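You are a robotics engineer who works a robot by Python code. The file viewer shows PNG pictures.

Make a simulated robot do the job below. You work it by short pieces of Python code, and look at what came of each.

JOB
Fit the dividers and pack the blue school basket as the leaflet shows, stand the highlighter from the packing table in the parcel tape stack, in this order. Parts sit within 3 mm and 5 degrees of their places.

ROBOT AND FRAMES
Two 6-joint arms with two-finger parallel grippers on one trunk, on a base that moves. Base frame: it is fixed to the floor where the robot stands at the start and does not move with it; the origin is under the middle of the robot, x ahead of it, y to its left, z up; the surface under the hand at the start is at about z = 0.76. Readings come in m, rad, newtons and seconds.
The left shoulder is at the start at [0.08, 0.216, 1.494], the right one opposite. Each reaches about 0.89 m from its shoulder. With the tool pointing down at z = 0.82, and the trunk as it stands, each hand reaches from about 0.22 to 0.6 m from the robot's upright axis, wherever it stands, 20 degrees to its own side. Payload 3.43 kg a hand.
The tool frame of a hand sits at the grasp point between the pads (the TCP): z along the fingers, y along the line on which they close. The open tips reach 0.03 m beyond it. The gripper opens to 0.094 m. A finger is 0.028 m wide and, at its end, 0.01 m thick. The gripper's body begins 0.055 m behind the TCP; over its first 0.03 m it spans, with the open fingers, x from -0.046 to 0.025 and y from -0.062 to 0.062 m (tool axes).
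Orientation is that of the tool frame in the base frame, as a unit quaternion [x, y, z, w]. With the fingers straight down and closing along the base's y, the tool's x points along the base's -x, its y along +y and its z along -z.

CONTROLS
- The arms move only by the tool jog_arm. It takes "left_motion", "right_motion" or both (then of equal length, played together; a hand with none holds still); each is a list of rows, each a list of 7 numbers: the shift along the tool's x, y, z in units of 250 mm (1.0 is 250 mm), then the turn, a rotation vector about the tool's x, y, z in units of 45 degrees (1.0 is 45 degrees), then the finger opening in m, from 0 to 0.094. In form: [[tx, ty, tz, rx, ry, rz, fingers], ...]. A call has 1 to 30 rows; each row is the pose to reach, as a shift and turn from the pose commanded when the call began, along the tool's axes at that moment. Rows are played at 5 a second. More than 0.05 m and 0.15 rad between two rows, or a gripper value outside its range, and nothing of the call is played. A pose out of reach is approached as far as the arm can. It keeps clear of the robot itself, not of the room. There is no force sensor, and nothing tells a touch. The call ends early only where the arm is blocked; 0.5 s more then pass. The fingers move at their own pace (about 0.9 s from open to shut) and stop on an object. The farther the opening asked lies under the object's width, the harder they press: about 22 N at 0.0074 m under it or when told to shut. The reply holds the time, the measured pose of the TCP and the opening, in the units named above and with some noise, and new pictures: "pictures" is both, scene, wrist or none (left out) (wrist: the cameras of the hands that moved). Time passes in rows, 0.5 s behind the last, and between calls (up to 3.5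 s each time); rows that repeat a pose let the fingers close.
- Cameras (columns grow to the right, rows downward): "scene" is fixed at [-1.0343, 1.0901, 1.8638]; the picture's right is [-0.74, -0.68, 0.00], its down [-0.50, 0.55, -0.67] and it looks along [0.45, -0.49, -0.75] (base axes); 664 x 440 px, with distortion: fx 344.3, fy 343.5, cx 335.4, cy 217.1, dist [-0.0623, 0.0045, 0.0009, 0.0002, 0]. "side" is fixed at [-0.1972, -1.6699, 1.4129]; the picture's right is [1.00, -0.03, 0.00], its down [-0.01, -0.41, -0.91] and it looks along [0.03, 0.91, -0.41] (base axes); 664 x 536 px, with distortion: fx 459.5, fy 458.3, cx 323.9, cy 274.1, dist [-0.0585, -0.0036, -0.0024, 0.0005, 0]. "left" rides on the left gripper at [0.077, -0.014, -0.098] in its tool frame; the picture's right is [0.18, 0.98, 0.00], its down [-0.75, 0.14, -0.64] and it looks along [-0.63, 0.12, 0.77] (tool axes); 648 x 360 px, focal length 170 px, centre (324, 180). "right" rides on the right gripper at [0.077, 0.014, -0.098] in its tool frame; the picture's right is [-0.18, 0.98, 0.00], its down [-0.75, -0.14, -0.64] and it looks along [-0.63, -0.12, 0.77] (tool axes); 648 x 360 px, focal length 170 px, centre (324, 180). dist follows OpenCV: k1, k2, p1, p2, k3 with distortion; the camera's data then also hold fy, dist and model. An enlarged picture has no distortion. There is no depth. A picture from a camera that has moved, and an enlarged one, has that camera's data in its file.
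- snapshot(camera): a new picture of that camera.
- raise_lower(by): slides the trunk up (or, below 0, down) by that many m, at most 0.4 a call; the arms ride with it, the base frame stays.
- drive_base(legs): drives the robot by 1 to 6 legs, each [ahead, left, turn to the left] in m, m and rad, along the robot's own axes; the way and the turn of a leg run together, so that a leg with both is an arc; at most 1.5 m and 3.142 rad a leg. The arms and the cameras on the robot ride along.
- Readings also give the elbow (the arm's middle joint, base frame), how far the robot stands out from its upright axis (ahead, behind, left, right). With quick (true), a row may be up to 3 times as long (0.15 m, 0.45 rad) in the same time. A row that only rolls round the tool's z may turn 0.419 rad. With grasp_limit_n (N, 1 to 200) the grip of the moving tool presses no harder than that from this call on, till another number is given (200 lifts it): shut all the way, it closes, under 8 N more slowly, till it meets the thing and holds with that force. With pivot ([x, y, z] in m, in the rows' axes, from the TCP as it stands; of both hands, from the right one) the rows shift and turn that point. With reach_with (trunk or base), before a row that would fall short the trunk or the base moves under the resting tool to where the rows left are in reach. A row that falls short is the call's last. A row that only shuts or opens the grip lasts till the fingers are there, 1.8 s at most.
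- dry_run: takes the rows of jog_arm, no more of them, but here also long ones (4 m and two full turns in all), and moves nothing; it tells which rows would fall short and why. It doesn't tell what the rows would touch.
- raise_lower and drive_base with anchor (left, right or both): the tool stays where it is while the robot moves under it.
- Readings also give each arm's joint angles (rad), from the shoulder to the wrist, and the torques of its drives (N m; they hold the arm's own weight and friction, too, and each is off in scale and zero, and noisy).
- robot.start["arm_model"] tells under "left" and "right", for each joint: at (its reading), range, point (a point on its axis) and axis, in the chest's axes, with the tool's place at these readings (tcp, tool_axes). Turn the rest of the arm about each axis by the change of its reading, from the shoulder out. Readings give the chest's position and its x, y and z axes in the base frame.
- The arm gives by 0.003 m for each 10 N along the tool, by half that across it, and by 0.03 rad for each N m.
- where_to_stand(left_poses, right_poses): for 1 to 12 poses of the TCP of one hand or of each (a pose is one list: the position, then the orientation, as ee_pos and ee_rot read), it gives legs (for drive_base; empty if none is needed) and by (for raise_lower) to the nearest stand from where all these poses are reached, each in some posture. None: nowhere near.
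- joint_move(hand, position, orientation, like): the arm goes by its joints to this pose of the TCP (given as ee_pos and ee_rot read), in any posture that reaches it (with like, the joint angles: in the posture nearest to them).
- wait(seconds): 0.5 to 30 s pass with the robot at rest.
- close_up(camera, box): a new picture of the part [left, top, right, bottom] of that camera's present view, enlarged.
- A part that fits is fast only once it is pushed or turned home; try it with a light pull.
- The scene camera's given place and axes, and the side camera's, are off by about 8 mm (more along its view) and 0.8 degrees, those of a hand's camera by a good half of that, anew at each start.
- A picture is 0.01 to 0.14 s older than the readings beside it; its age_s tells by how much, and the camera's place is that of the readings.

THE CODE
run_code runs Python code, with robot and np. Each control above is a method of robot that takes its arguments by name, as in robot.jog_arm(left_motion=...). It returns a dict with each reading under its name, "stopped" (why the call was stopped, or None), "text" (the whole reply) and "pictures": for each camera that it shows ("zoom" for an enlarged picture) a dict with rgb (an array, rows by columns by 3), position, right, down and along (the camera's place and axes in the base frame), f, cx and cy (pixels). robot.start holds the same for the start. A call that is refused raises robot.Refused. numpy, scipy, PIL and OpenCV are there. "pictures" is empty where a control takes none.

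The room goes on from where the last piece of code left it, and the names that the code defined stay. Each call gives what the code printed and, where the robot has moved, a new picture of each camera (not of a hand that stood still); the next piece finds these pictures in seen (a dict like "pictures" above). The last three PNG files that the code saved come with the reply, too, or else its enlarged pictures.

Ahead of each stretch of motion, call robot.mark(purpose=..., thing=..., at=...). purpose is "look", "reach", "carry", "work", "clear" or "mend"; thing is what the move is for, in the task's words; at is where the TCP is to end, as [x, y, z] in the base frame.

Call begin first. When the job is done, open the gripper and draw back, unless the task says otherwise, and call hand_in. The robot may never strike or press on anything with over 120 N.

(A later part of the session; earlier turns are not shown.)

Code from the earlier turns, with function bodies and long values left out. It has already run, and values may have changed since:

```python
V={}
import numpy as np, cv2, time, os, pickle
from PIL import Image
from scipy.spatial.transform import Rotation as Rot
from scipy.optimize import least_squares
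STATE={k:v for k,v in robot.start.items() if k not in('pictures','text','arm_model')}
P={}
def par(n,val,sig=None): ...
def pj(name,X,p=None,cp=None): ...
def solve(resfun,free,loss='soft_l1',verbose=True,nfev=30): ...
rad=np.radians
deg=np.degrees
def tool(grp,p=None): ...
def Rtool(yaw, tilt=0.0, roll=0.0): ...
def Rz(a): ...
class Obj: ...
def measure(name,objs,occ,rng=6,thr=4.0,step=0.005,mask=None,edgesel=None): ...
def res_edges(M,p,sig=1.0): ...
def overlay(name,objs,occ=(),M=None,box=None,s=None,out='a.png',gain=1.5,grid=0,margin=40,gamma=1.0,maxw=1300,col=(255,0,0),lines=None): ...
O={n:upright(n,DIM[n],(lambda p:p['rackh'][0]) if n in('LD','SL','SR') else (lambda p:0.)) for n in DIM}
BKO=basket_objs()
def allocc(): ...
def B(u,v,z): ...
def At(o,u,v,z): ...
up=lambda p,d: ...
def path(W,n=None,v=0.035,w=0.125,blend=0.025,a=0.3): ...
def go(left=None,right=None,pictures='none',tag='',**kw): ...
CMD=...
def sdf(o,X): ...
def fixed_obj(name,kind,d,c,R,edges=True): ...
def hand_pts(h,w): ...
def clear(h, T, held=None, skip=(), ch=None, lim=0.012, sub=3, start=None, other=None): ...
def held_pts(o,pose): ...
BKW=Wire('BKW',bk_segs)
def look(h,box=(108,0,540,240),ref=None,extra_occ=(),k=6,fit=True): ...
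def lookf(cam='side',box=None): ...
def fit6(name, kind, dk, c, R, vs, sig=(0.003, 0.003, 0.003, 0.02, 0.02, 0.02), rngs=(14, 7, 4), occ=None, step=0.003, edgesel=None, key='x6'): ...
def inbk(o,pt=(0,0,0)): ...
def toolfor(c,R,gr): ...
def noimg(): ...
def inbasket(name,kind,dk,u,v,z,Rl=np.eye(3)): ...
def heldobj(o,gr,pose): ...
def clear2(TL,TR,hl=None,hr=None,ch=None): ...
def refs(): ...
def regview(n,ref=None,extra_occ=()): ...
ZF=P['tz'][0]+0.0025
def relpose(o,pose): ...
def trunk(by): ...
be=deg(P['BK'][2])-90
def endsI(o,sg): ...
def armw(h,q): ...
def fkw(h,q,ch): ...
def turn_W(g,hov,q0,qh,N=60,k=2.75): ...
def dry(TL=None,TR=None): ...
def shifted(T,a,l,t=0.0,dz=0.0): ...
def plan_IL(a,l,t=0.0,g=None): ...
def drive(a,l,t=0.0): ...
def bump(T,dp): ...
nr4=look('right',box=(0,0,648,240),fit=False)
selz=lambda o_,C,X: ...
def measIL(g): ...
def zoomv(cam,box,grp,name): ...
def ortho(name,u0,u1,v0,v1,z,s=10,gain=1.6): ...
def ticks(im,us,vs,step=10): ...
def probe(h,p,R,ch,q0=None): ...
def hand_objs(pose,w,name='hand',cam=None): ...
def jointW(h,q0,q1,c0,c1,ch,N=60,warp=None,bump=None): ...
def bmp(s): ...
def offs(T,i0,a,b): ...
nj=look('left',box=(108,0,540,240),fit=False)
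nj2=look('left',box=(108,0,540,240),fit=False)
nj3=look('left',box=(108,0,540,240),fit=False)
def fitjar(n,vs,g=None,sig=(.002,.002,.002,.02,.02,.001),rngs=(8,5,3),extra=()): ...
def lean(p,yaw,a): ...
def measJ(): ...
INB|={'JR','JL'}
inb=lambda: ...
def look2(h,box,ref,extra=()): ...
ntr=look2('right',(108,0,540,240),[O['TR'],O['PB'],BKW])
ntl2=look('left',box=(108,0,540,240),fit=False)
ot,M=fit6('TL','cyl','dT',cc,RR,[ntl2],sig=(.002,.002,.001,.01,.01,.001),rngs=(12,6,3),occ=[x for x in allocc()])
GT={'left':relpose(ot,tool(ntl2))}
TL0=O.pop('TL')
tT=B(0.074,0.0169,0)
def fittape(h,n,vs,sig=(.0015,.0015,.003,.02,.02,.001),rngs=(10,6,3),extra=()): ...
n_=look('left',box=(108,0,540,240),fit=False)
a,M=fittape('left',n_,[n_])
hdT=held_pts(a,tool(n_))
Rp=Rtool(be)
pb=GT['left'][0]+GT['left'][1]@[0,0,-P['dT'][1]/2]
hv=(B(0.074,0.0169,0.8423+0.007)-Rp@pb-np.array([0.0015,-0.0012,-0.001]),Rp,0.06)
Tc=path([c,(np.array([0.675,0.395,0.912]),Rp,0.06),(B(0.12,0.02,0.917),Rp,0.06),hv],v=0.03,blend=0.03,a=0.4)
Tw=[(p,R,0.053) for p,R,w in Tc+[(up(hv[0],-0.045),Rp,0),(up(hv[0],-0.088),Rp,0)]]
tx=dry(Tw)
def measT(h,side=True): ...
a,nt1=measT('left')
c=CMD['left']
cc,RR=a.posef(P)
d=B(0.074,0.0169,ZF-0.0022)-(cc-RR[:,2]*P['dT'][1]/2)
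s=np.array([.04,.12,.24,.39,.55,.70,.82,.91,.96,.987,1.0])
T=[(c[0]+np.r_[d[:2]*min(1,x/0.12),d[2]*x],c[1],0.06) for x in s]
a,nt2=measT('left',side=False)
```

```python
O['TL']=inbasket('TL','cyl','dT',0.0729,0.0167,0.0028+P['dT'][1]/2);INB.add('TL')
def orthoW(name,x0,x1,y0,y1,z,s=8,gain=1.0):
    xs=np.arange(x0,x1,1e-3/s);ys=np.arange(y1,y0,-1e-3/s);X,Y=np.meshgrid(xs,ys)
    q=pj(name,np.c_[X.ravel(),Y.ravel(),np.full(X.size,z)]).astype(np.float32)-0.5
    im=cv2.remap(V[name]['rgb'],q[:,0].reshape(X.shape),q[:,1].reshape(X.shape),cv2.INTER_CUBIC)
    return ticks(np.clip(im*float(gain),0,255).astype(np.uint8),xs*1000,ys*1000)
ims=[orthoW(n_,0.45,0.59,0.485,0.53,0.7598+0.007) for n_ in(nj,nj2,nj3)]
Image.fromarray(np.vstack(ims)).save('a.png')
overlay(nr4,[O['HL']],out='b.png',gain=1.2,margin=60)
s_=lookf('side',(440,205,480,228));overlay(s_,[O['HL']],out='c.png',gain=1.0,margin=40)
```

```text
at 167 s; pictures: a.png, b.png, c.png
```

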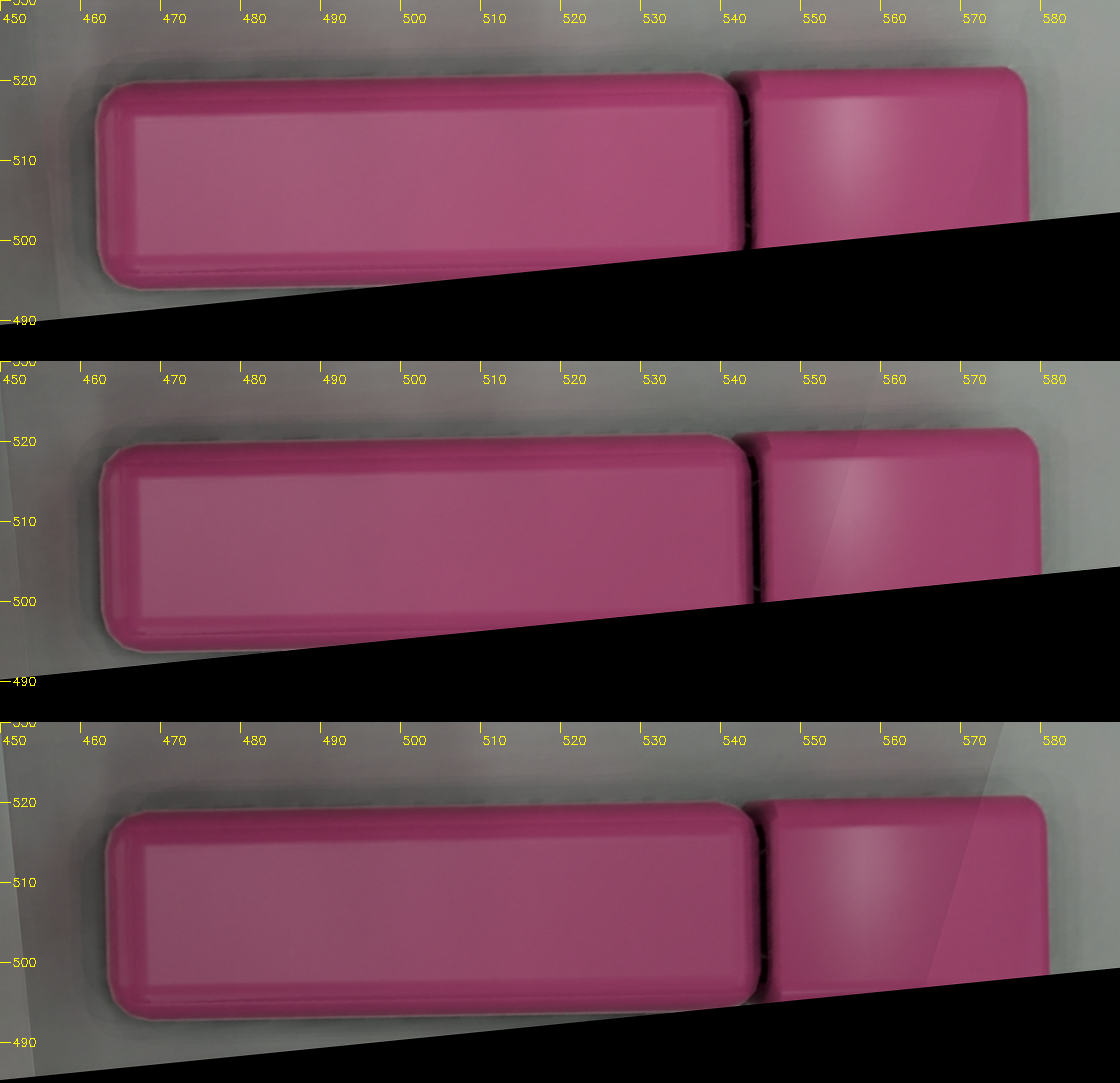

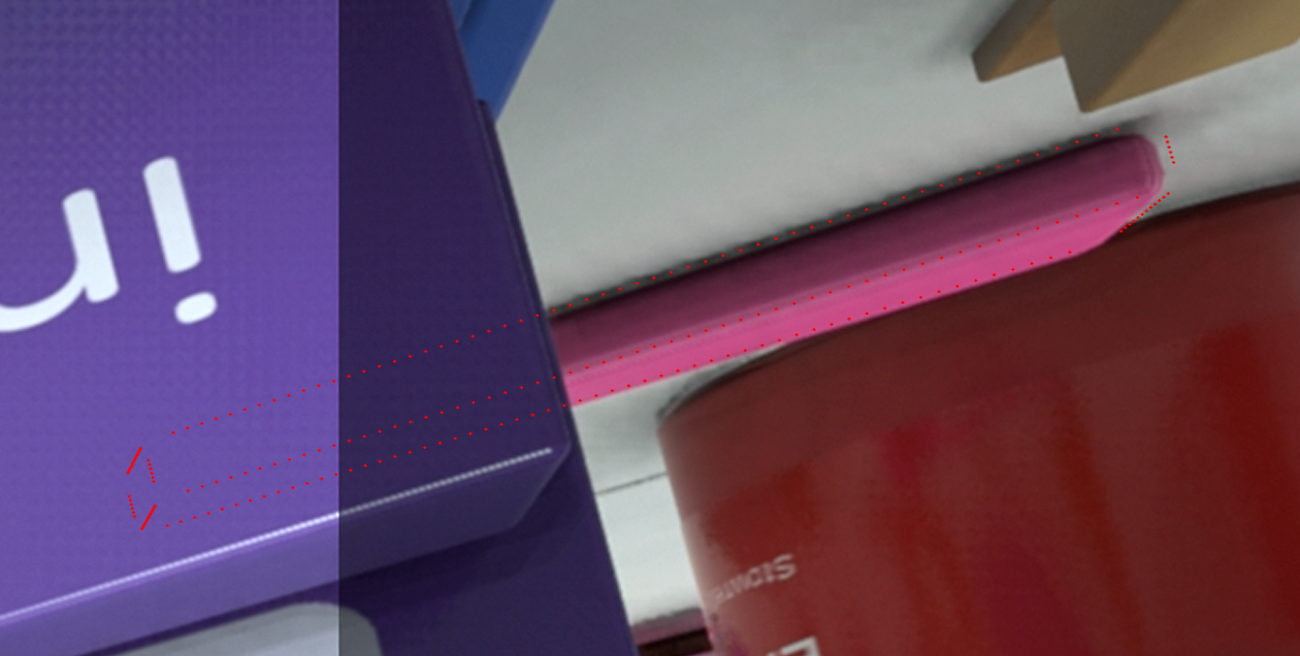

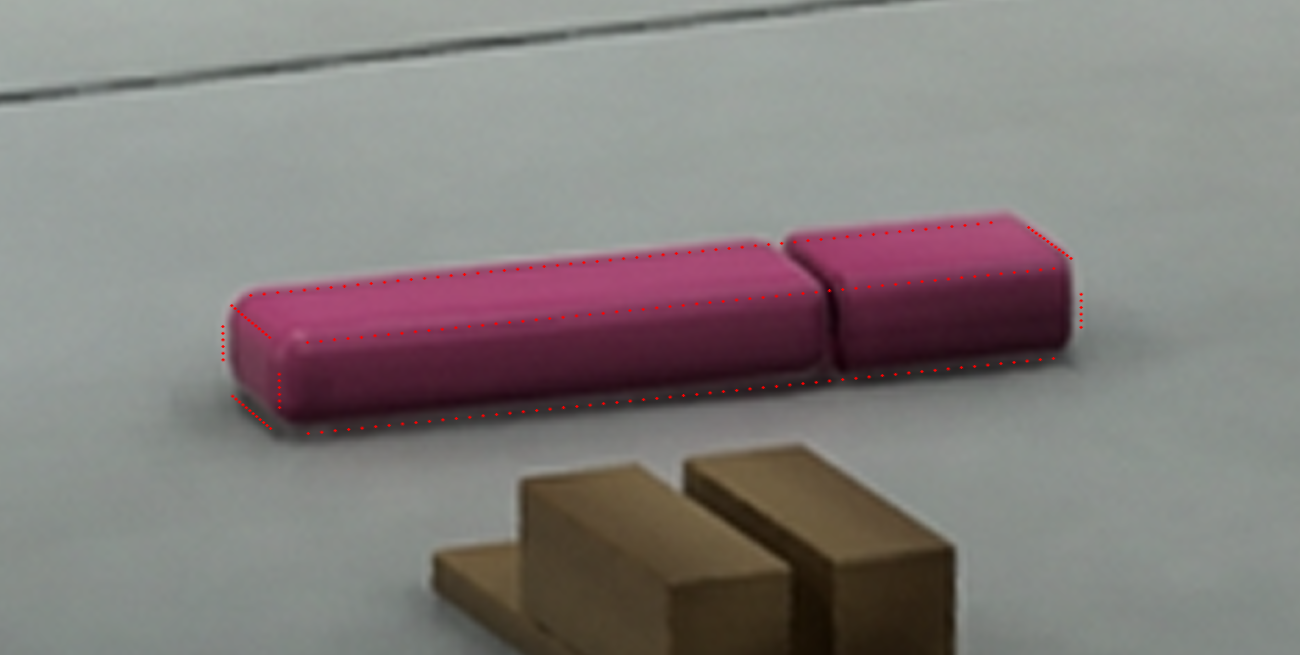

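```python
P['dH']=np.array([0.115,0.0255,0.016]);P['HL']=np.array([0.5208,0.5075,0.019]);yH=deg(P['HL'][2])
TRf=inbasket('TRf','cyl','dT',0.0735,0.0168,0.0028+P['dT'][1]*1.5)
def graspH(tilt,xc,h=0.003):
    R=Rtool(yH,tilt);corner=At('HL',P['dH'][0]/2-xc,0,0.7598+h);return corner-R@[-0.014,0,0.03],R
def finalH(g,yaw,u=0.0735,v=0.0168,dz=0):
    gr=relpose(O['HL'],g);Ro=Rz(rad(yaw))@Rot.from_rotvec([0,-np.pi/2,0]).as_matrix()
    return toolfor(B(u,v,ZF+0.0003+P['dH'][0]/2+dz),Ro,gr)
xs,zs=np.meshgrid(np.arange(-0.013,0.0131,0.0005),np.arange(-0.01,0.0291,0.0005))
for tilt in(25,30,35,40,45):
    for xc in(0.003,0.007,0.011):
        g=graspH(tilt,xc);f=finalH(g,be);X=f[0]+np.vstack(hand_pts('left',0.032))@f[1].T
        pts=g[0]+np.c_[xs.ravel(),0*xs.ravel(),zs.ravel()]@g[1].T;l=(pts-O['HL'].posef(P)[0])@O['HL'].posef(P)[1]
        area=((l[:,0]<P['dH'][0]/2-0.003)&(l[:,2]<0.005)).sum()*0.25
        qs=[probe('left',g[0],g[1],(0.2043,0.2505,z,0.085))[0][4] for z in(1.419,1.494)]
        print(tilt,xc,'TCP',g[0].round(3),'patch mm2',area,'stack',round(sdf(TRf,X).min()*1000,1),'rim',round(min(sdf(o_,X).min() for o_ in BKO)*1000),'jar',round(sdf(O['JL'],X).min()*1000),'q5',qs,probe('left',f[0],f[1],(0.2043,0.2505,1.494,0.085),rad(np.array([-40,0,0,80,40,-40,0.])))[0])
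```

```text
25 0.003 TCP [0.575 0.509 0.796] patch mm2 90.25 stack 0.1 rim 27 jar 26 q5 [-106, -89] [-58, -1, 65, -77, -51, 104]
25 0.007 TCP [0.571 0.508 0.796] patch mm2 106.0 stack -2.1 rim 25 jar 25 q5 [-106, -89] [-58, 0, 64, -78, -51, 105]
25 0.011 TCP [0.567 0.508 0.796] patch mm2 106.0 stack -2.7 rim 22 jar 25 q5 [-107, -90] [-58, 0, 63, -79, -51, 106]
30 0.003 TCP [0.578 0.509 0.796] patch mm2 72.5 stack 2.4 rim 28 jar 26 q5 [-108, -89] [-56, -2, 70, -68, -51, 94]
30 0.007 TCP [0.574 0.509 0.796] patch mm2 92.75 stack -1.0 rim 26 jar 25 q5 [-109, -90] [-56, -1, 69, -69, -50, 95]
30 0.011 TCP [0.57  0.508 0.796] patch mm2 93.25 stack -2.5 rim 24 jar 25 q5 [-109, -90] [-56, -1, 68, -69, -50, 96]
35 0.003 TCP [0.581 0.509 0.795] patch mm2 59.0 stack 3.8 rim 28 jar 26 q5 [-110, -81] [-55, -2, 74, -59, -51, 85]
35 0.007 TCP [0.577 0.509 0.795] patch mm2 82.5 stack 1.4 rim 26 jar 25 q5 [-110, -82] [-55, -2, 73, -60, -51, 86]
35 0.011 TCP [0.573 0.508 0.795] patch mm2 85.75 stack -2.1 rim 24 jar 25 q5 [-110, -86] [-55, -2, 72, -60, -50, 87]
40 0.003 TCP [0.584 0.509 0.795] patch mm2 48.75 stack 4.6 rim 29 jar 26 q5 [-110, -78] [-53, -2, 78, -50, -52, 77]
40 0.007 TCP [0.58  0.509 0.795] patch mm2 74.75 stack 2.4 rim 27 jar 25 q5 [-110, -78] [-53, -2, 77, -51, -52, 77]
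40 0.011 TCP [0.576 0.509 0.795] patch mm2 81.5 stack 0.7 rim 25 jar 25 q5 [-111, -77] [-53, -2, 76, -51, -51, 78]
45 0.003 TCP [0.587 0.509 0.794] patch mm2 42.25 stack 5.2 rim 30 jar 26 q5 [-108, -83] [-52, -2, 80, -42, -55, 69]
45 0.007 TCP [0.583 0.509 0.794] patch mm2 69.0 stack 3.0 rim 28 jar 25 q5 [-109, -83] [-52, -2, 79, -43, -54, 70]
45 0.011 TCP [0.579 0.509 0.794] patch mm2 80.75 stack 1.1 rim 26 jar 25 q5 [-110, -83] [-52, -2, 78, -43, -54, 70]
at 167 s; pictures: none, as the robot has not moved
```

```python
cl,cr=CMD['left'],CMD['right']
robot.mark(purpose='clear',thing='first parcel tape roll',at=[float(x) for x in up(cl[0],0.03)])
go(left=[(cl[0],cl[1],0.034)],right=[(cr[0],cr[1],0.060)],tag='swap')
assert STATE['left_width']<0.04 and 0.05<STATE['right_width']<0.056,(STATE['left_width'],STATE['right_width'])
robot.mark(purpose='carry',thing='second parcel tape roll',at=[float(tT[0]),float(tT[1]),0.869])
trunk(0.03)
TR0=O.pop('TR');g=relpose(TR0,tool(ntr));GT['right']=(np.array([0,0,g[0][2]]),g[1])
n_=look('right',box=(108,0,540,240),fit=False);a,M=fittape('right',n_,[n_]);overlay(n_,[a],occ=[a],M=M,out='a.png',gain=1.5,margin=200)
GT['right']=relpose(a,tool(n_));hdT=held_pts(a,tool(n_))
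n2_=look('left',box=(108,0,540,240),fit=False);regview(n2_,ref=refs()+inb())
cc,RR=O['TL'].posef(P);ot,M=fit6('TL','cyl','dT',cc,RR,[n2_],sig=(.002,.002,.001,.001,.001,.001),rngs=(10,6,3),occ=allocc());print(inbk(ot).round(1))
overlay(n2_,[ot,BKW]+inb(),occ=allocc(),M=M,out='b.png',gain=1.5)
```

```text
left t 172.1 pos [0.6622, 0.2467, 0.8188] err [ 0.7 -2.2 -1.4] [-2.  -0.1 -5. ] w 0.0339 chest z 1.4186
right t 172.1 pos [0.8452, 0.1063, 0.8189] err [ 2.  -2.1 -1.2] [ 0.5 -7.2 -9.2] w 0.0526 chest z 1.4186
>> left joints allow a turn about the tool's z of: [3.491, -2.269]
>> right joints allow a turn about the tool's z of: [4.189, -1.745]
t 173.2 chest 1.4186 -> [0.2046, 0.2497, 1.449] [('right', array([ 2.7, -2. , -1.6]), array([ 0.5, -7.2, -9.2])), ('left', array([ 0.9, -0.6, -3.2]), array([-2.1,  1.9, -3. ]))]
R110 cam-vs-ee [0.5 0.2 0.5] [-2.8  0.8  1.5]
[('R110', 181, 0.44)] shift [ 0.   0.1  0.5 -1.9  0.5 -0. ] sd [0.  0.  0.1 0.8 0.9 1. ]
in tool [-0.1  0.  35.5] bottom [ -80.2 -157.    29.5] top [ -80.2 -156.9   77.3]
L111 cam-vs-ee [ 1.5 -1.8  0.8] [0.4 0.4 1.7]
L111 pts 165 med px 1.11 vw [-1.  -0.8  0.9  1.6  5.2 -1.3] tool-cmd [ 0.7 -2.3 -1.9] [-0.3  7.3 -3.4]
TL [('L111', 167, 0.59)] shift [ 0.2  0.5  0.3  2.2 -0.3  0. ] sd [0.  0.  0.1 0.8 0.8 1. ]
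[73.1 17.2 27. ]
at 175 s; pictures: scene, right, left, side, a.png, b.png
```

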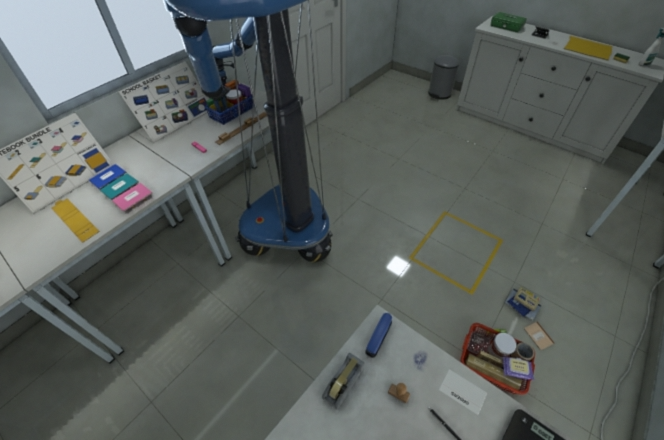

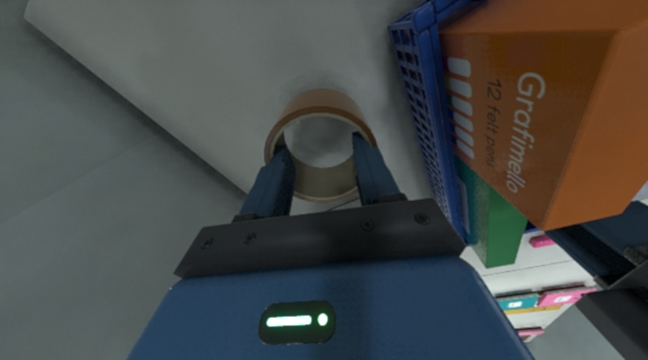

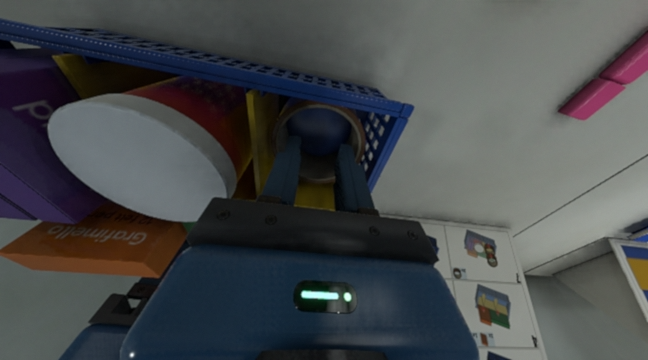

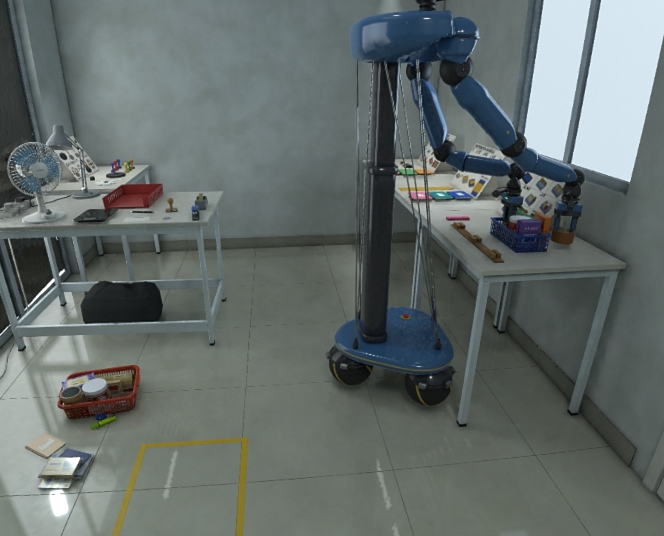

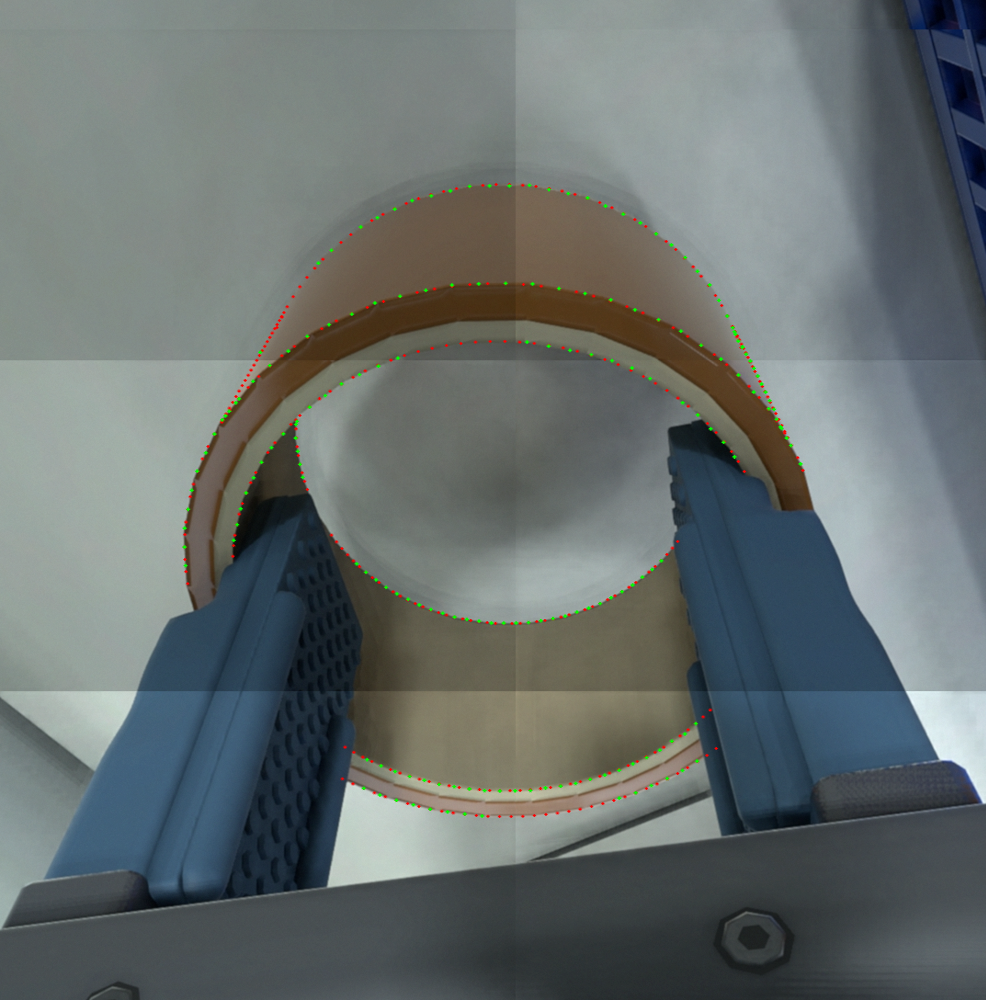

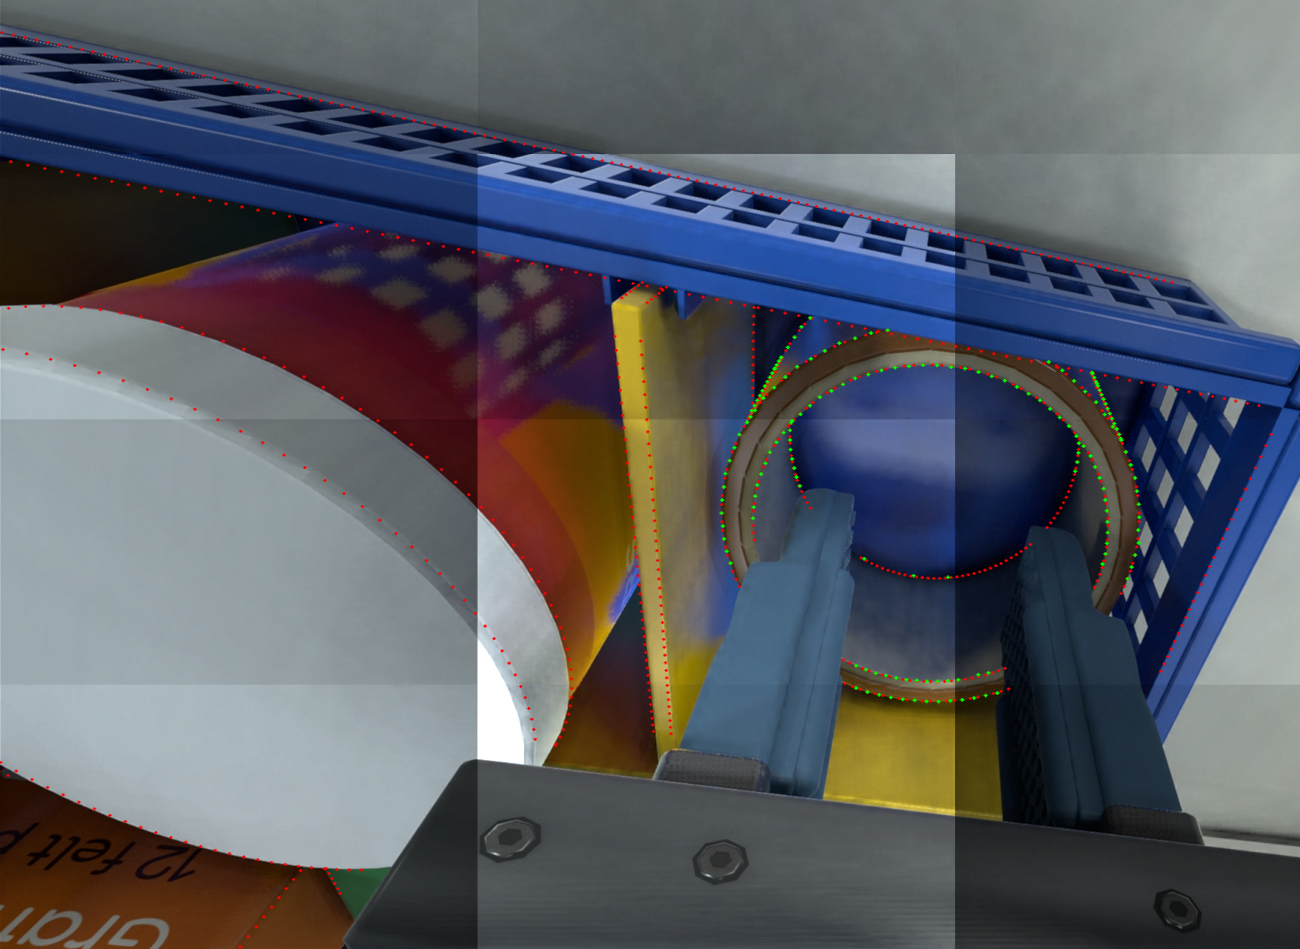

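```python
O['TL']=inbasket('TL','cyl','dT',0.0731,0.0171,0.003+P['dT'][1]/2)
cl,cr=CMD['left'],CMD['right']
gH=graspH(38,0.004);hH=(up(gH[0],0.026)+[0.004,0,0],gH[1],0.044)
TLp=path([cl,(up(cl[0],0.05),cl[1],0.034),(np.array([0.625,0.39,0.895]),Rtool(3,14),0.044),(np.array([0.595,0.495,0.85]),Rtool(yH,33),0.044),hH],n=16,blend=0.025,a=0.35)
Rp=Rtool(75);pb=GT['right'][0]+GT['right'][1]@[0,0,-P['dT'][1]/2]
hv=(B(0.0737,0.017,0.8423+0.007)-Rp@pb-np.array([0.0015,-0.0015,-0.0015]),Rp,0.06)
TRp=path([cr,(np.array([0.835,0.135,0.915]),Rp,0.06),(np.array([0.79,0.205,0.945]),Rp,0.06),(np.array([0.664,0.249,0.95]),Rp,0.06),hv],n=18,blend=0.025,a=0.35)
Tw=[(p,R,0.053) for p,R,w in TRp+[(up(hv[0],-0.04),Rp,0)]]
clear('left',TLp,other=cr,lim=0.02);clear('right',Tw,held=hdT,other=hH,lim=0.02,start=(cr[0],cr[1],0.053));clear2(TLp,TRp,hr=hdT)
print(dry(TLp+[(gH[0],gH[1],0.044)]));print(dry(None,Tw));print(dry(TLp,TRp));noimg()
```

```text
left 16 rows; joint margin 0.03 ik err 0.0000 max step 0.11 end [   0   20   50   -3 -109   -4]
   {('finger', 'SL'): (16.6, 0.3), ('finger', 'TL'): (13.4, 0.3), ('finger', 'we'): (16.3, 0.3), ('finger', 're'): (16.3, 0.3), ('finger', 'HL'): (15.9, 16.0)}
right 19 rows; joint margin 0.16 ik err 0.0000 max step 0.13 end [-25   9  84   0 -93 -45]
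   {('held', 'NB'): (8.0, 16.0), ('held', 'JL'): (13.1, 15.3), ('held', 'JR'): (15.0, 19.0), ('held', 'LD'): (5.4, 19.0), ('held', 'SL'): (5.5, 19.0), ('held', 'wl'): (2.3, 19.0), ('held', 'we'): (2.6, 18.7), ('held', 'rl'): (2.3, 18.7), ('held', 're'): (2.6, 18.7), ('finger', 'NB'): (8.1, 19.0), ('finger', 'LD'): (10.6, 19.0), ('held', 'TL'): (-0.0, 19.0), ('finger', 'wl'): (9.5, 19.0), ('finger', 'rl'): (9.5, 19.0)}
between the arms, mm: [60, 53, 49, 62, 79, 90, 99, 108, 112, 111, 119, 132, 143, 146, 145, 147, 147, 147]
every row is in reach
right hand would fall short: row 11, 12, 13, 14, 15, 16, 17, 18, 19 (row 11: the arm would meet the other arm; short by 0.004 m and 0.0 rad; no clear posture reaches the last pose from here; it does with the base 0.071 m ahead and 0.071 to the left; with reach_with the robot looks for a place from which the rows are in reach)
every row is in reach
at 177 s; pictures: scene, side, none.png
```

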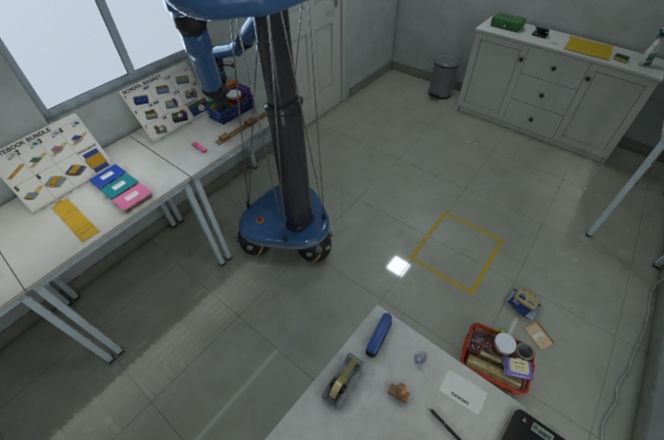

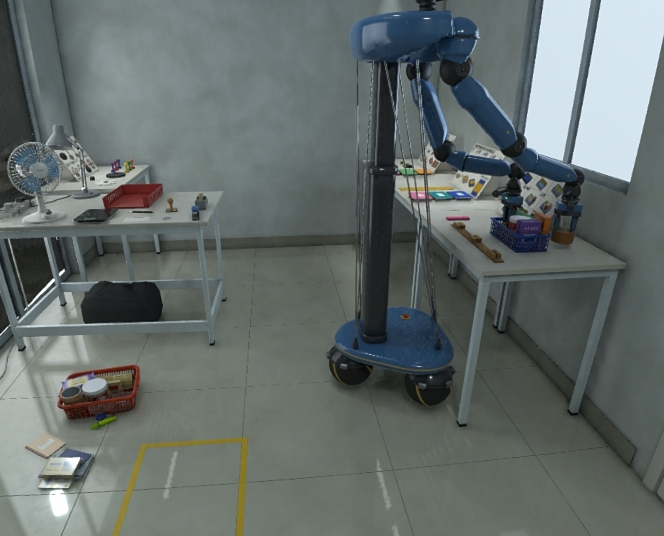

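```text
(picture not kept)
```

```python
TLp=path([cl,(up(cl[0],0.05),cl[1],0.034),(np.array([0.628,0.385,0.89]),Rtool(3,12),0.044),(np.array([0.597,0.492,0.843]),Rtool(yH,31),0.044),hH],n=16,blend=0.025,a=0.35)
clear('left',TLp,other=cr,lim=0.02);tx=dry(TLp,TRp);print(tx);assert 'every' in tx
go(left=TLp,right=TRp,tag='TR over')
inb=lambda:[O[k] for k in('PB','NB','IL','IR','SL','LD','JL','TL') if k in O]
a,nt3=measT('right')
```

```text
left 16 rows; joint margin 0.07 ik err 0.0000 max step 0.11 end [   0   20   50   -3 -109   -4]
   {('finger', 'SL'): (16.6, 0.3), ('finger', 'TL'): (13.4, 0.3), ('finger', 'we'): (16.3, 0.3), ('finger', 're'): (16.3, 0.3), ('finger', 'HL'): (15.9, 16.0)}
every row is in reach
left t 183.9 pos [0.5882, 0.5074, 0.8209] err [ 2.5 -1.3 -0.2] [ 3.3  5.  -3.2] w 0.0439 chest z 1.4472
right t 183.9 pos [0.6636, 0.2472, 0.9092] err [ 3.9 -0.8 -1. ] [ 0.5 -7.2 -9.2] w 0.0527 chest z 1.4472
>> left joints allow a turn about the tool's z of: [2.793, -2.967]
>> right joints allow a turn about the tool's z of: [3.665, -2.094]
R112 cam-vs-ee [-0.4  1.   1.2] [-1.3  0.8  2.1]
R112 pts 292 med px 0.76 vw [-1.  -0.4 -0.3 -1.6  1.   0.9] tool-cmd [ 2.7 -0.7 -0.7] [-1.8 -5.8 -7.2]
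[('R112', 201, 0.51), ('S113', 172, 0.47)] shift [ 0.  -0.1  0.2 -2.6  2.1  0. ] sd [0.  0.  0.  0.7 0.8 1. ]
in tool [-0.  -0.  35.4] bottom [74.2 15.5 90.5] top [ 74.3  15.4 138.2]
at 184 s; pictures: scene, right, left, side, a.png, b.png
```

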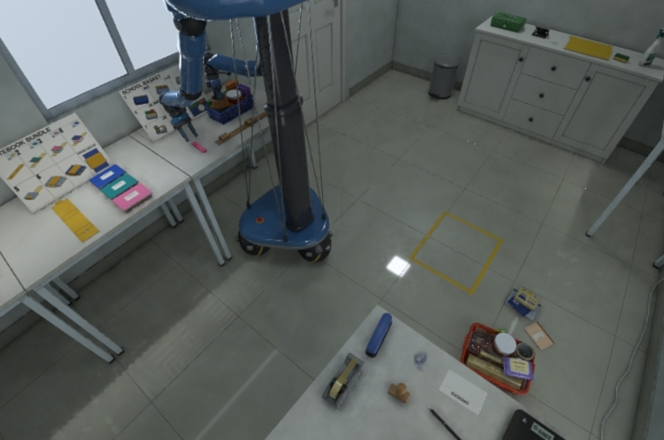

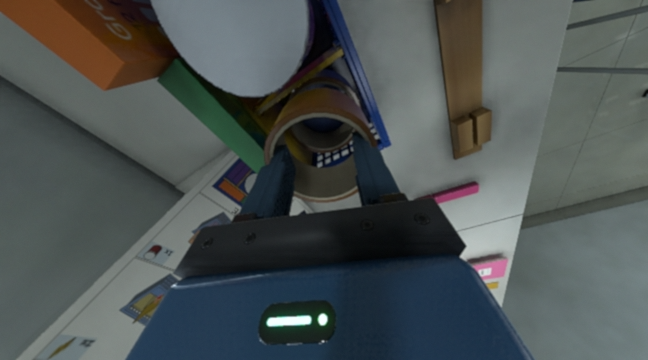

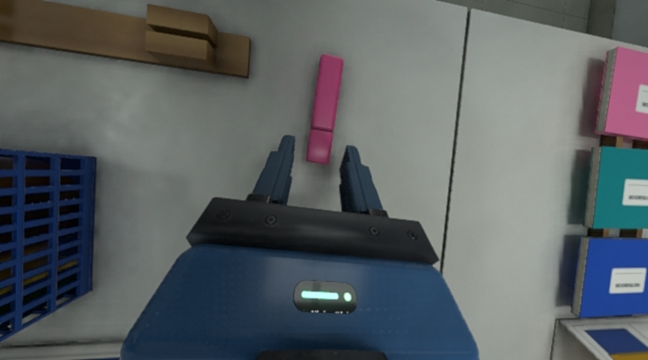

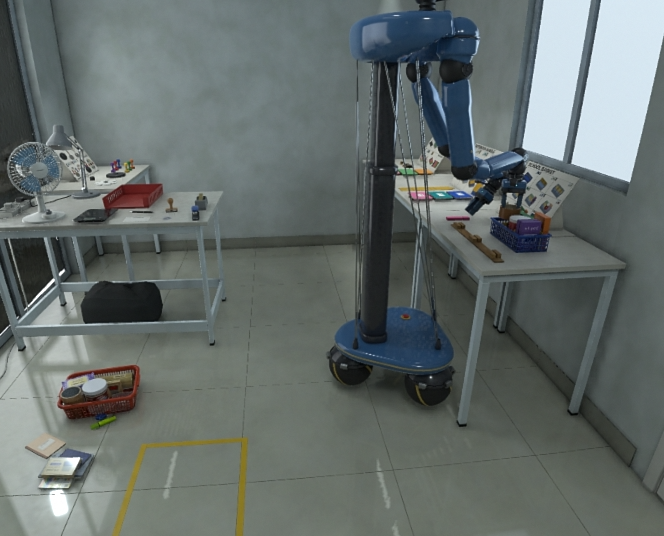

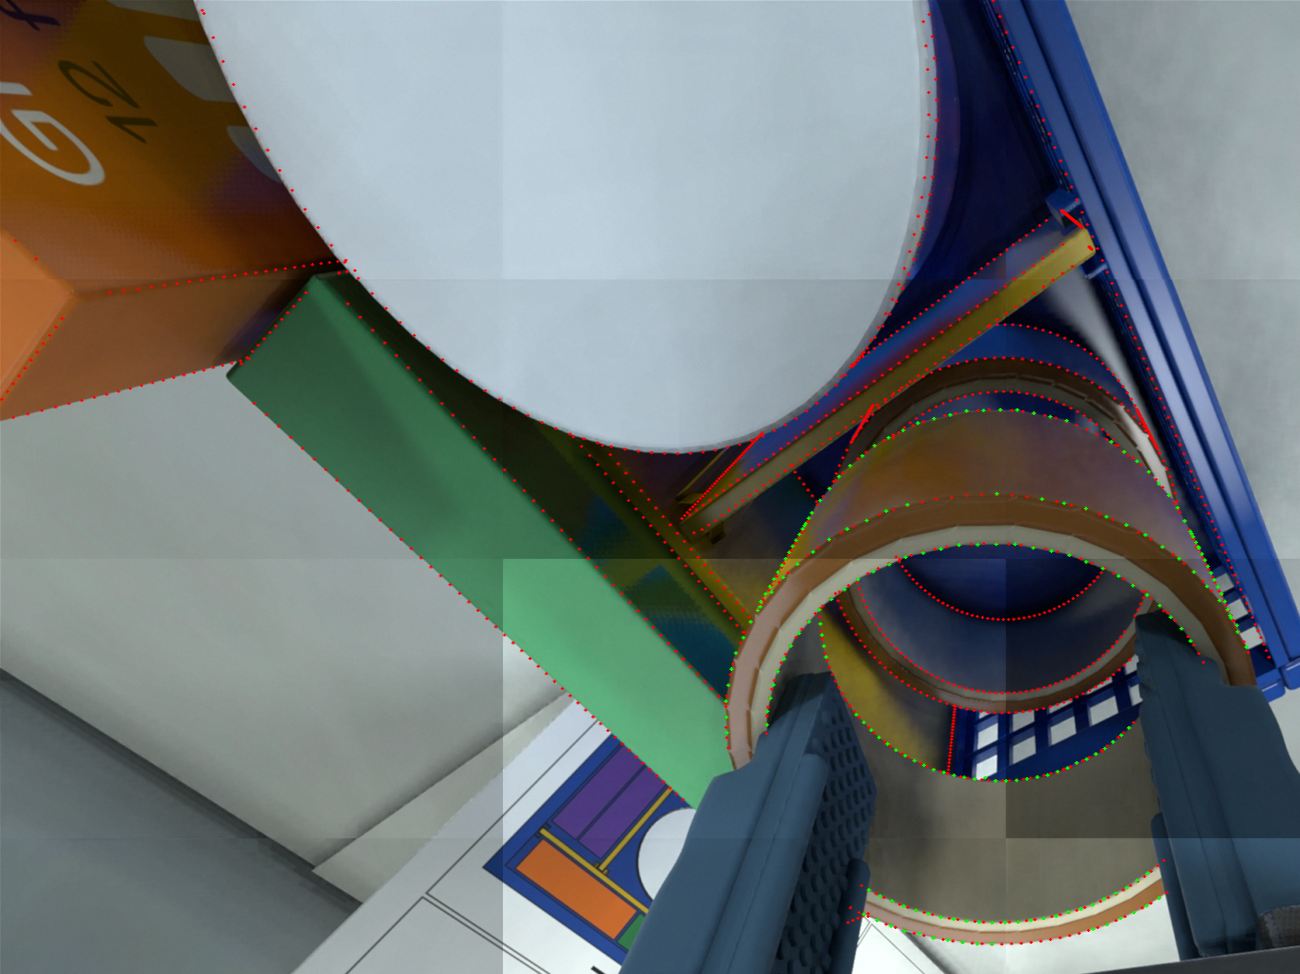

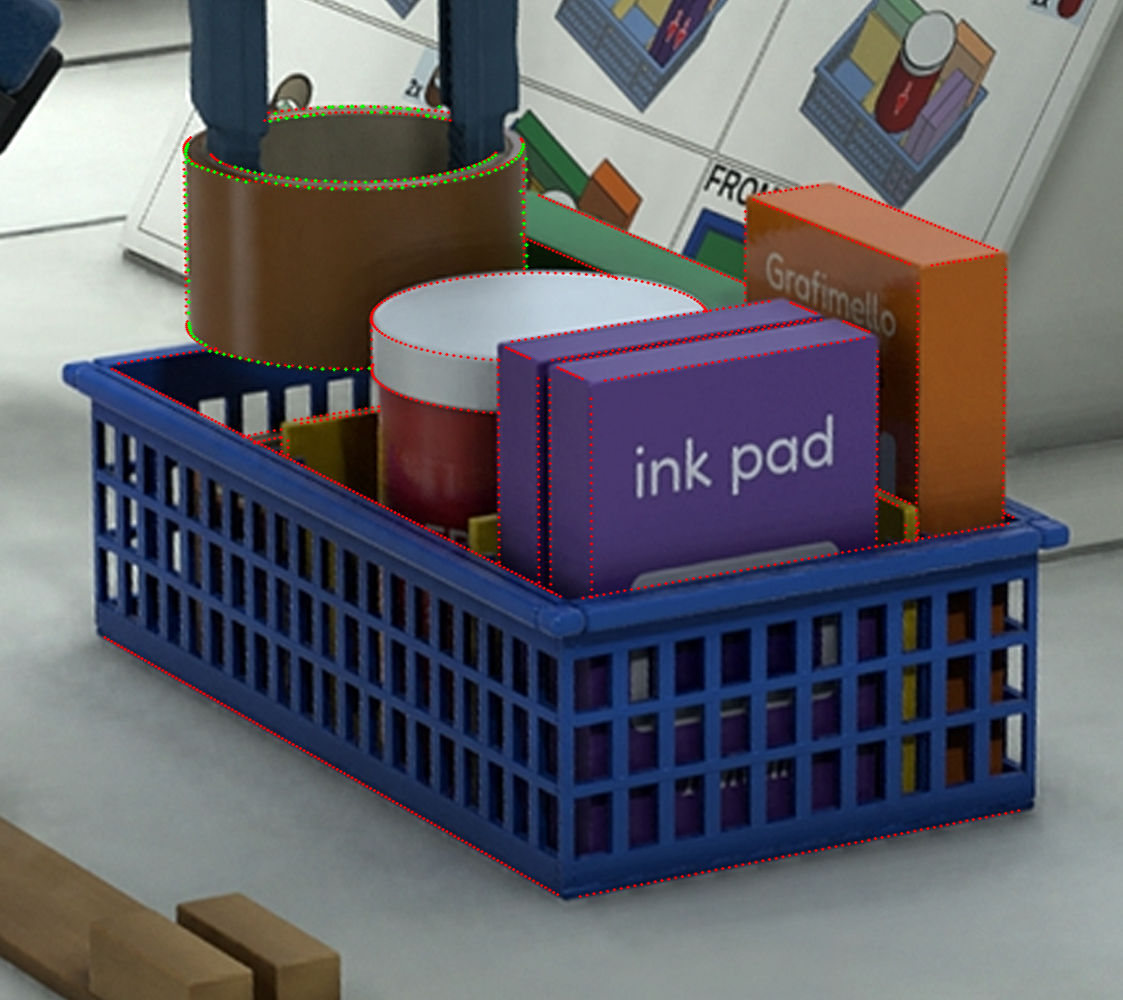

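```python
aT=a
nh=look('left',box=(0,0,432,240),fit=False);regview(nh,ref=refs())
sh_=lookf('side',(440,205,480,228))
# rounded-box silhouette fit: body + cap
def rbox_pts(d,r,n=7):
    u=np.linspace(0,np.pi/2,n);A,Bq=np.meshgrid(u,u);S=np.c_[(np.cos(A)*np.cos(Bq)).ravel(),(np.sin(A)*np.cos(Bq)).ravel(),np.sin(Bq).ravel()]
    return np.vstack([(np.array(d)/2-r+r*S)*[a_,b_,c_] for a_ in(1,-1) for b_ in(1,-1) for c_ in(1,-1)])
def pink(n_,near):
    im=V[n_]['rgb'].astype(float);g=(im[...,0]-im[...,1])/(im[...,0]+im[...,1]+20);m=(g>0.11).astype(np.uint8)
    m=cv2.morphologyEx(m,cv2.MORPH_CLOSE,np.ones((21,21),np.uint8));k,lab=cv2.connectedComponents(m);q=pj(n_,near)[0].astype(int)
    ys,xs=np.nonzero(lab==lab[q[1],q[0]]);return np.c_[xs,ys]+0.5
ang=np.linspace(0,2*np.pi,48,endpoint=False);DD=np.c_[np.cos(ang),np.sin(ang)]
def hl_pts(x):
    # x: cx,cy,yaw,L,Wb,Hb,rb,Wc,Hc,rc
    Lc=0.034;b=rbox_pts((x[3]-Lc-0.001,x[4],x[5]),x[6])+[-(Lc+0.001)/2,0,0];c=rbox_pts((Lc,x[7],x[8]),x[9])+[(x[3]-Lc)/2,0,0]
    return np.vstack([b,c])
views=[nh,sh_,nj3]
sup={v:(pink(v,At('HL',-0.02,0,0.77))@DD.T).max(0)+0.5 for v in views[:2]}
def f(x):
    X=hl_pts(x)@Rz(x[2]).T+[x[0],x[1],0.7598+x[8]/2]
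    return np.r_[np.concatenate([((pj(v,X)@DD.T).max(0)-sup[v]) for v in sup]),(x[6]-0.005)/0.001,(x[9]-0.0035)/0.001,(x[8]-x[5]-0.001)/0.0005]
s=least_squares(f,[0.5208,0.5075,0.019,0.115,0.025,0.016,0.005,0.026,0.017,0.0035],x_scale=1e-3);print((s.x*1000).round(1),np.abs(s.fun).mean());xH=s.x
Image.fromarray(orthoW(nh,0.45,0.60,0.48,0.535,0.7598+0.010,gain=1.2)).save('a.png')
```

```text
L114 cam-vs-ee [-0.1 -1.6 -2.2] [-4.1 -1.   3.5]
L114 pts 31 med px 0.48 vw [ 0.7 -0.5  0.6 -0.3 -0.5 -0.5] tool-cmd [ 3.1 -2.5 -0.7] [ 0.9  4.  -2. ]
[505.3 506.7   9.1  84.   10.6  -7.3  -6.8 -26.3  -6.8 -26.9] 5.9185791028189945
at 187 s; pictures: a.png
```

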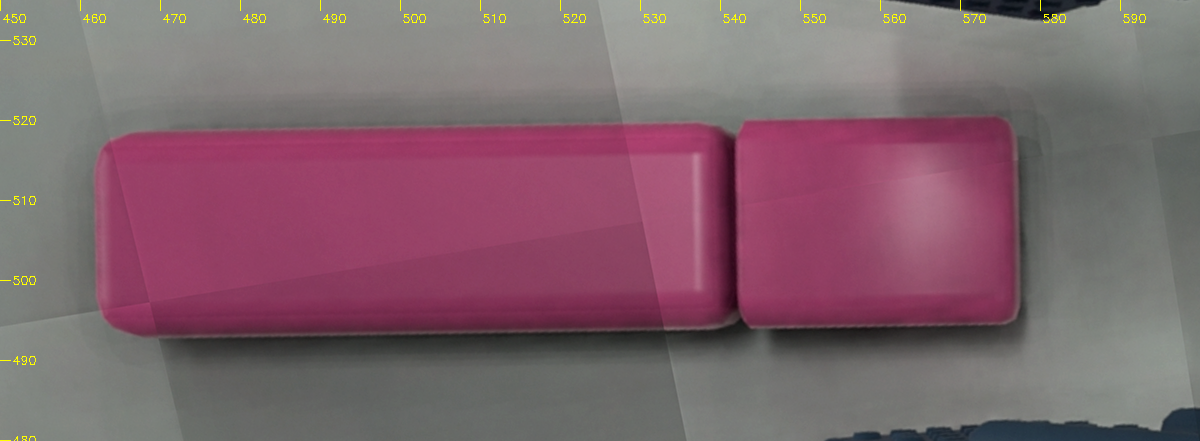

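```python
def pink(n_,nears,thr=0.11):
    im=V[n_]['rgb'].astype(float);g=(im[...,0]-im[...,1])/(im[...,0]+im[...,1]+20);m=((g>thr)&(im[...,2]>im[...,1]*1.05)).astype(np.uint8)
    k,lab=cv2.connectedComponents(m);Q=pj(n_,np.array(nears)).astype(int);ids=[i for i in{lab[q[1],q[0]] for q in Q} if i>0]
    ys,xs=np.nonzero(np.isin(lab,ids));return np.c_[xs,ys]+0.5
near=[At('HL',-0.02,0,0.772),At('HL',0.04,0,0.772)]
sup={v:(pink(v,near,0.14)@DD.T).max(0)+0.5 for v in views[:2]}
s=least_squares(f,[0.5208,0.5075,0.019,0.115,0.025,0.016,0.005,0.026,0.017,0.0035],x_scale=1e-3);print((s.x*1000).round(1),np.abs(s.fun).mean());xH=s.x;noimg()
```

```text
[519.8 506.7  16.9 114.   25.5  14.1   4.6  26.2  14.7   3.1] 0.39539125055511914
at 187 s; pictures: none.png
```

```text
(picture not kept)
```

```python
P['dH']=np.array([0.1145,0.026,0.0147]);P['HL']=np.array([0.5198,0.5067,0.017]);yH=deg(P['HL'][2])
gH=graspH(38,0.0045,0.003);off=tool(nh)[0]-CMD['left'][0];cl=CMD['left']
gHc=(gH[0]-off*[0.85,0.85,0.5],gH[1],0.044);print(gHc[0]-cl[0])
GT['right']=relpose(aT,tool(nt3));c=CMD['right'];cc,RR=aT.posef(P);d=B(0.0737,0.0169,0.7598+0.0508-0.0015)-(cc-RR[:,2]*P['dT'][1]/2);d[:2]*=0.85;print(d)
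s=np.array([.07,.22,.42,.63,.81,.92,.975,1.0]);TRp=[(c[0]+np.r_[d[:2]*min(1,x/0.22),d[2]*x],c[1],0.06) for x in s]
TLp=[(cl[0]+(gHc[0]-cl[0])*[min(1,x/0.6),min(1,x/0.42),x],gH[1],0.044) for x in s]
print(STATE['right_joint torques']);go(left=TLp,right=TRp,tag='TR set');print(STATE['right_joint torques'])
aT,nt4=measT('right')
```

```text
[-0.0084  0.0012 -0.0256]
[-0.0012 -0.0005 -0.0412]
[1.3, 14.46, -0.36, 6.36, 0.05, -0.13, -0.04]
left t 190.7 pos [0.5781, 0.5075, 0.7935] err [ 0.8 -2.4 -1.9] [ 1.4  3.1 -0.6] w 0.0439 chest z 1.4484
right t 190.7 pos [0.6621, 0.2484, 0.8703] err [3.5 0.9 1.3] [-1.1 -8.4 -9.2] w 0.0527 chest z 1.4484
>> left joints allow a turn about the tool's z of: [2.793, -2.967]
>> right joints allow a turn about the tool's z of: [3.665, -2.094]
[1.11, 13.22, -0.21, 4.65, 0.27, -0.12, -0.07]
R116 cam-vs-ee [ 0.4  0.3 -0.3] [-1.7 -0.2  2.6]
R116 pts 223 med px 0.97 vw [-0.2 -0.6 -0.7 -0.7  0.1 -2.3] tool-cmd [3.4 0.4 0.4] [ -2.6  -8.4 -10.2]
[('R116', 187, 0.55), ('S117', 88, 0.45)] shift [-0.1 -0.1  0.2 -2.8 -0.8  0. ] sd [0.  0.  0.1 0.9 1.  1. ]
in tool [ 0.1  0.  35.2] bottom [74.6 15.7 50.6] top [74.9 15.8 98.4]
at 191 s; pictures: scene, right, left, side, a.png, b.png
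```

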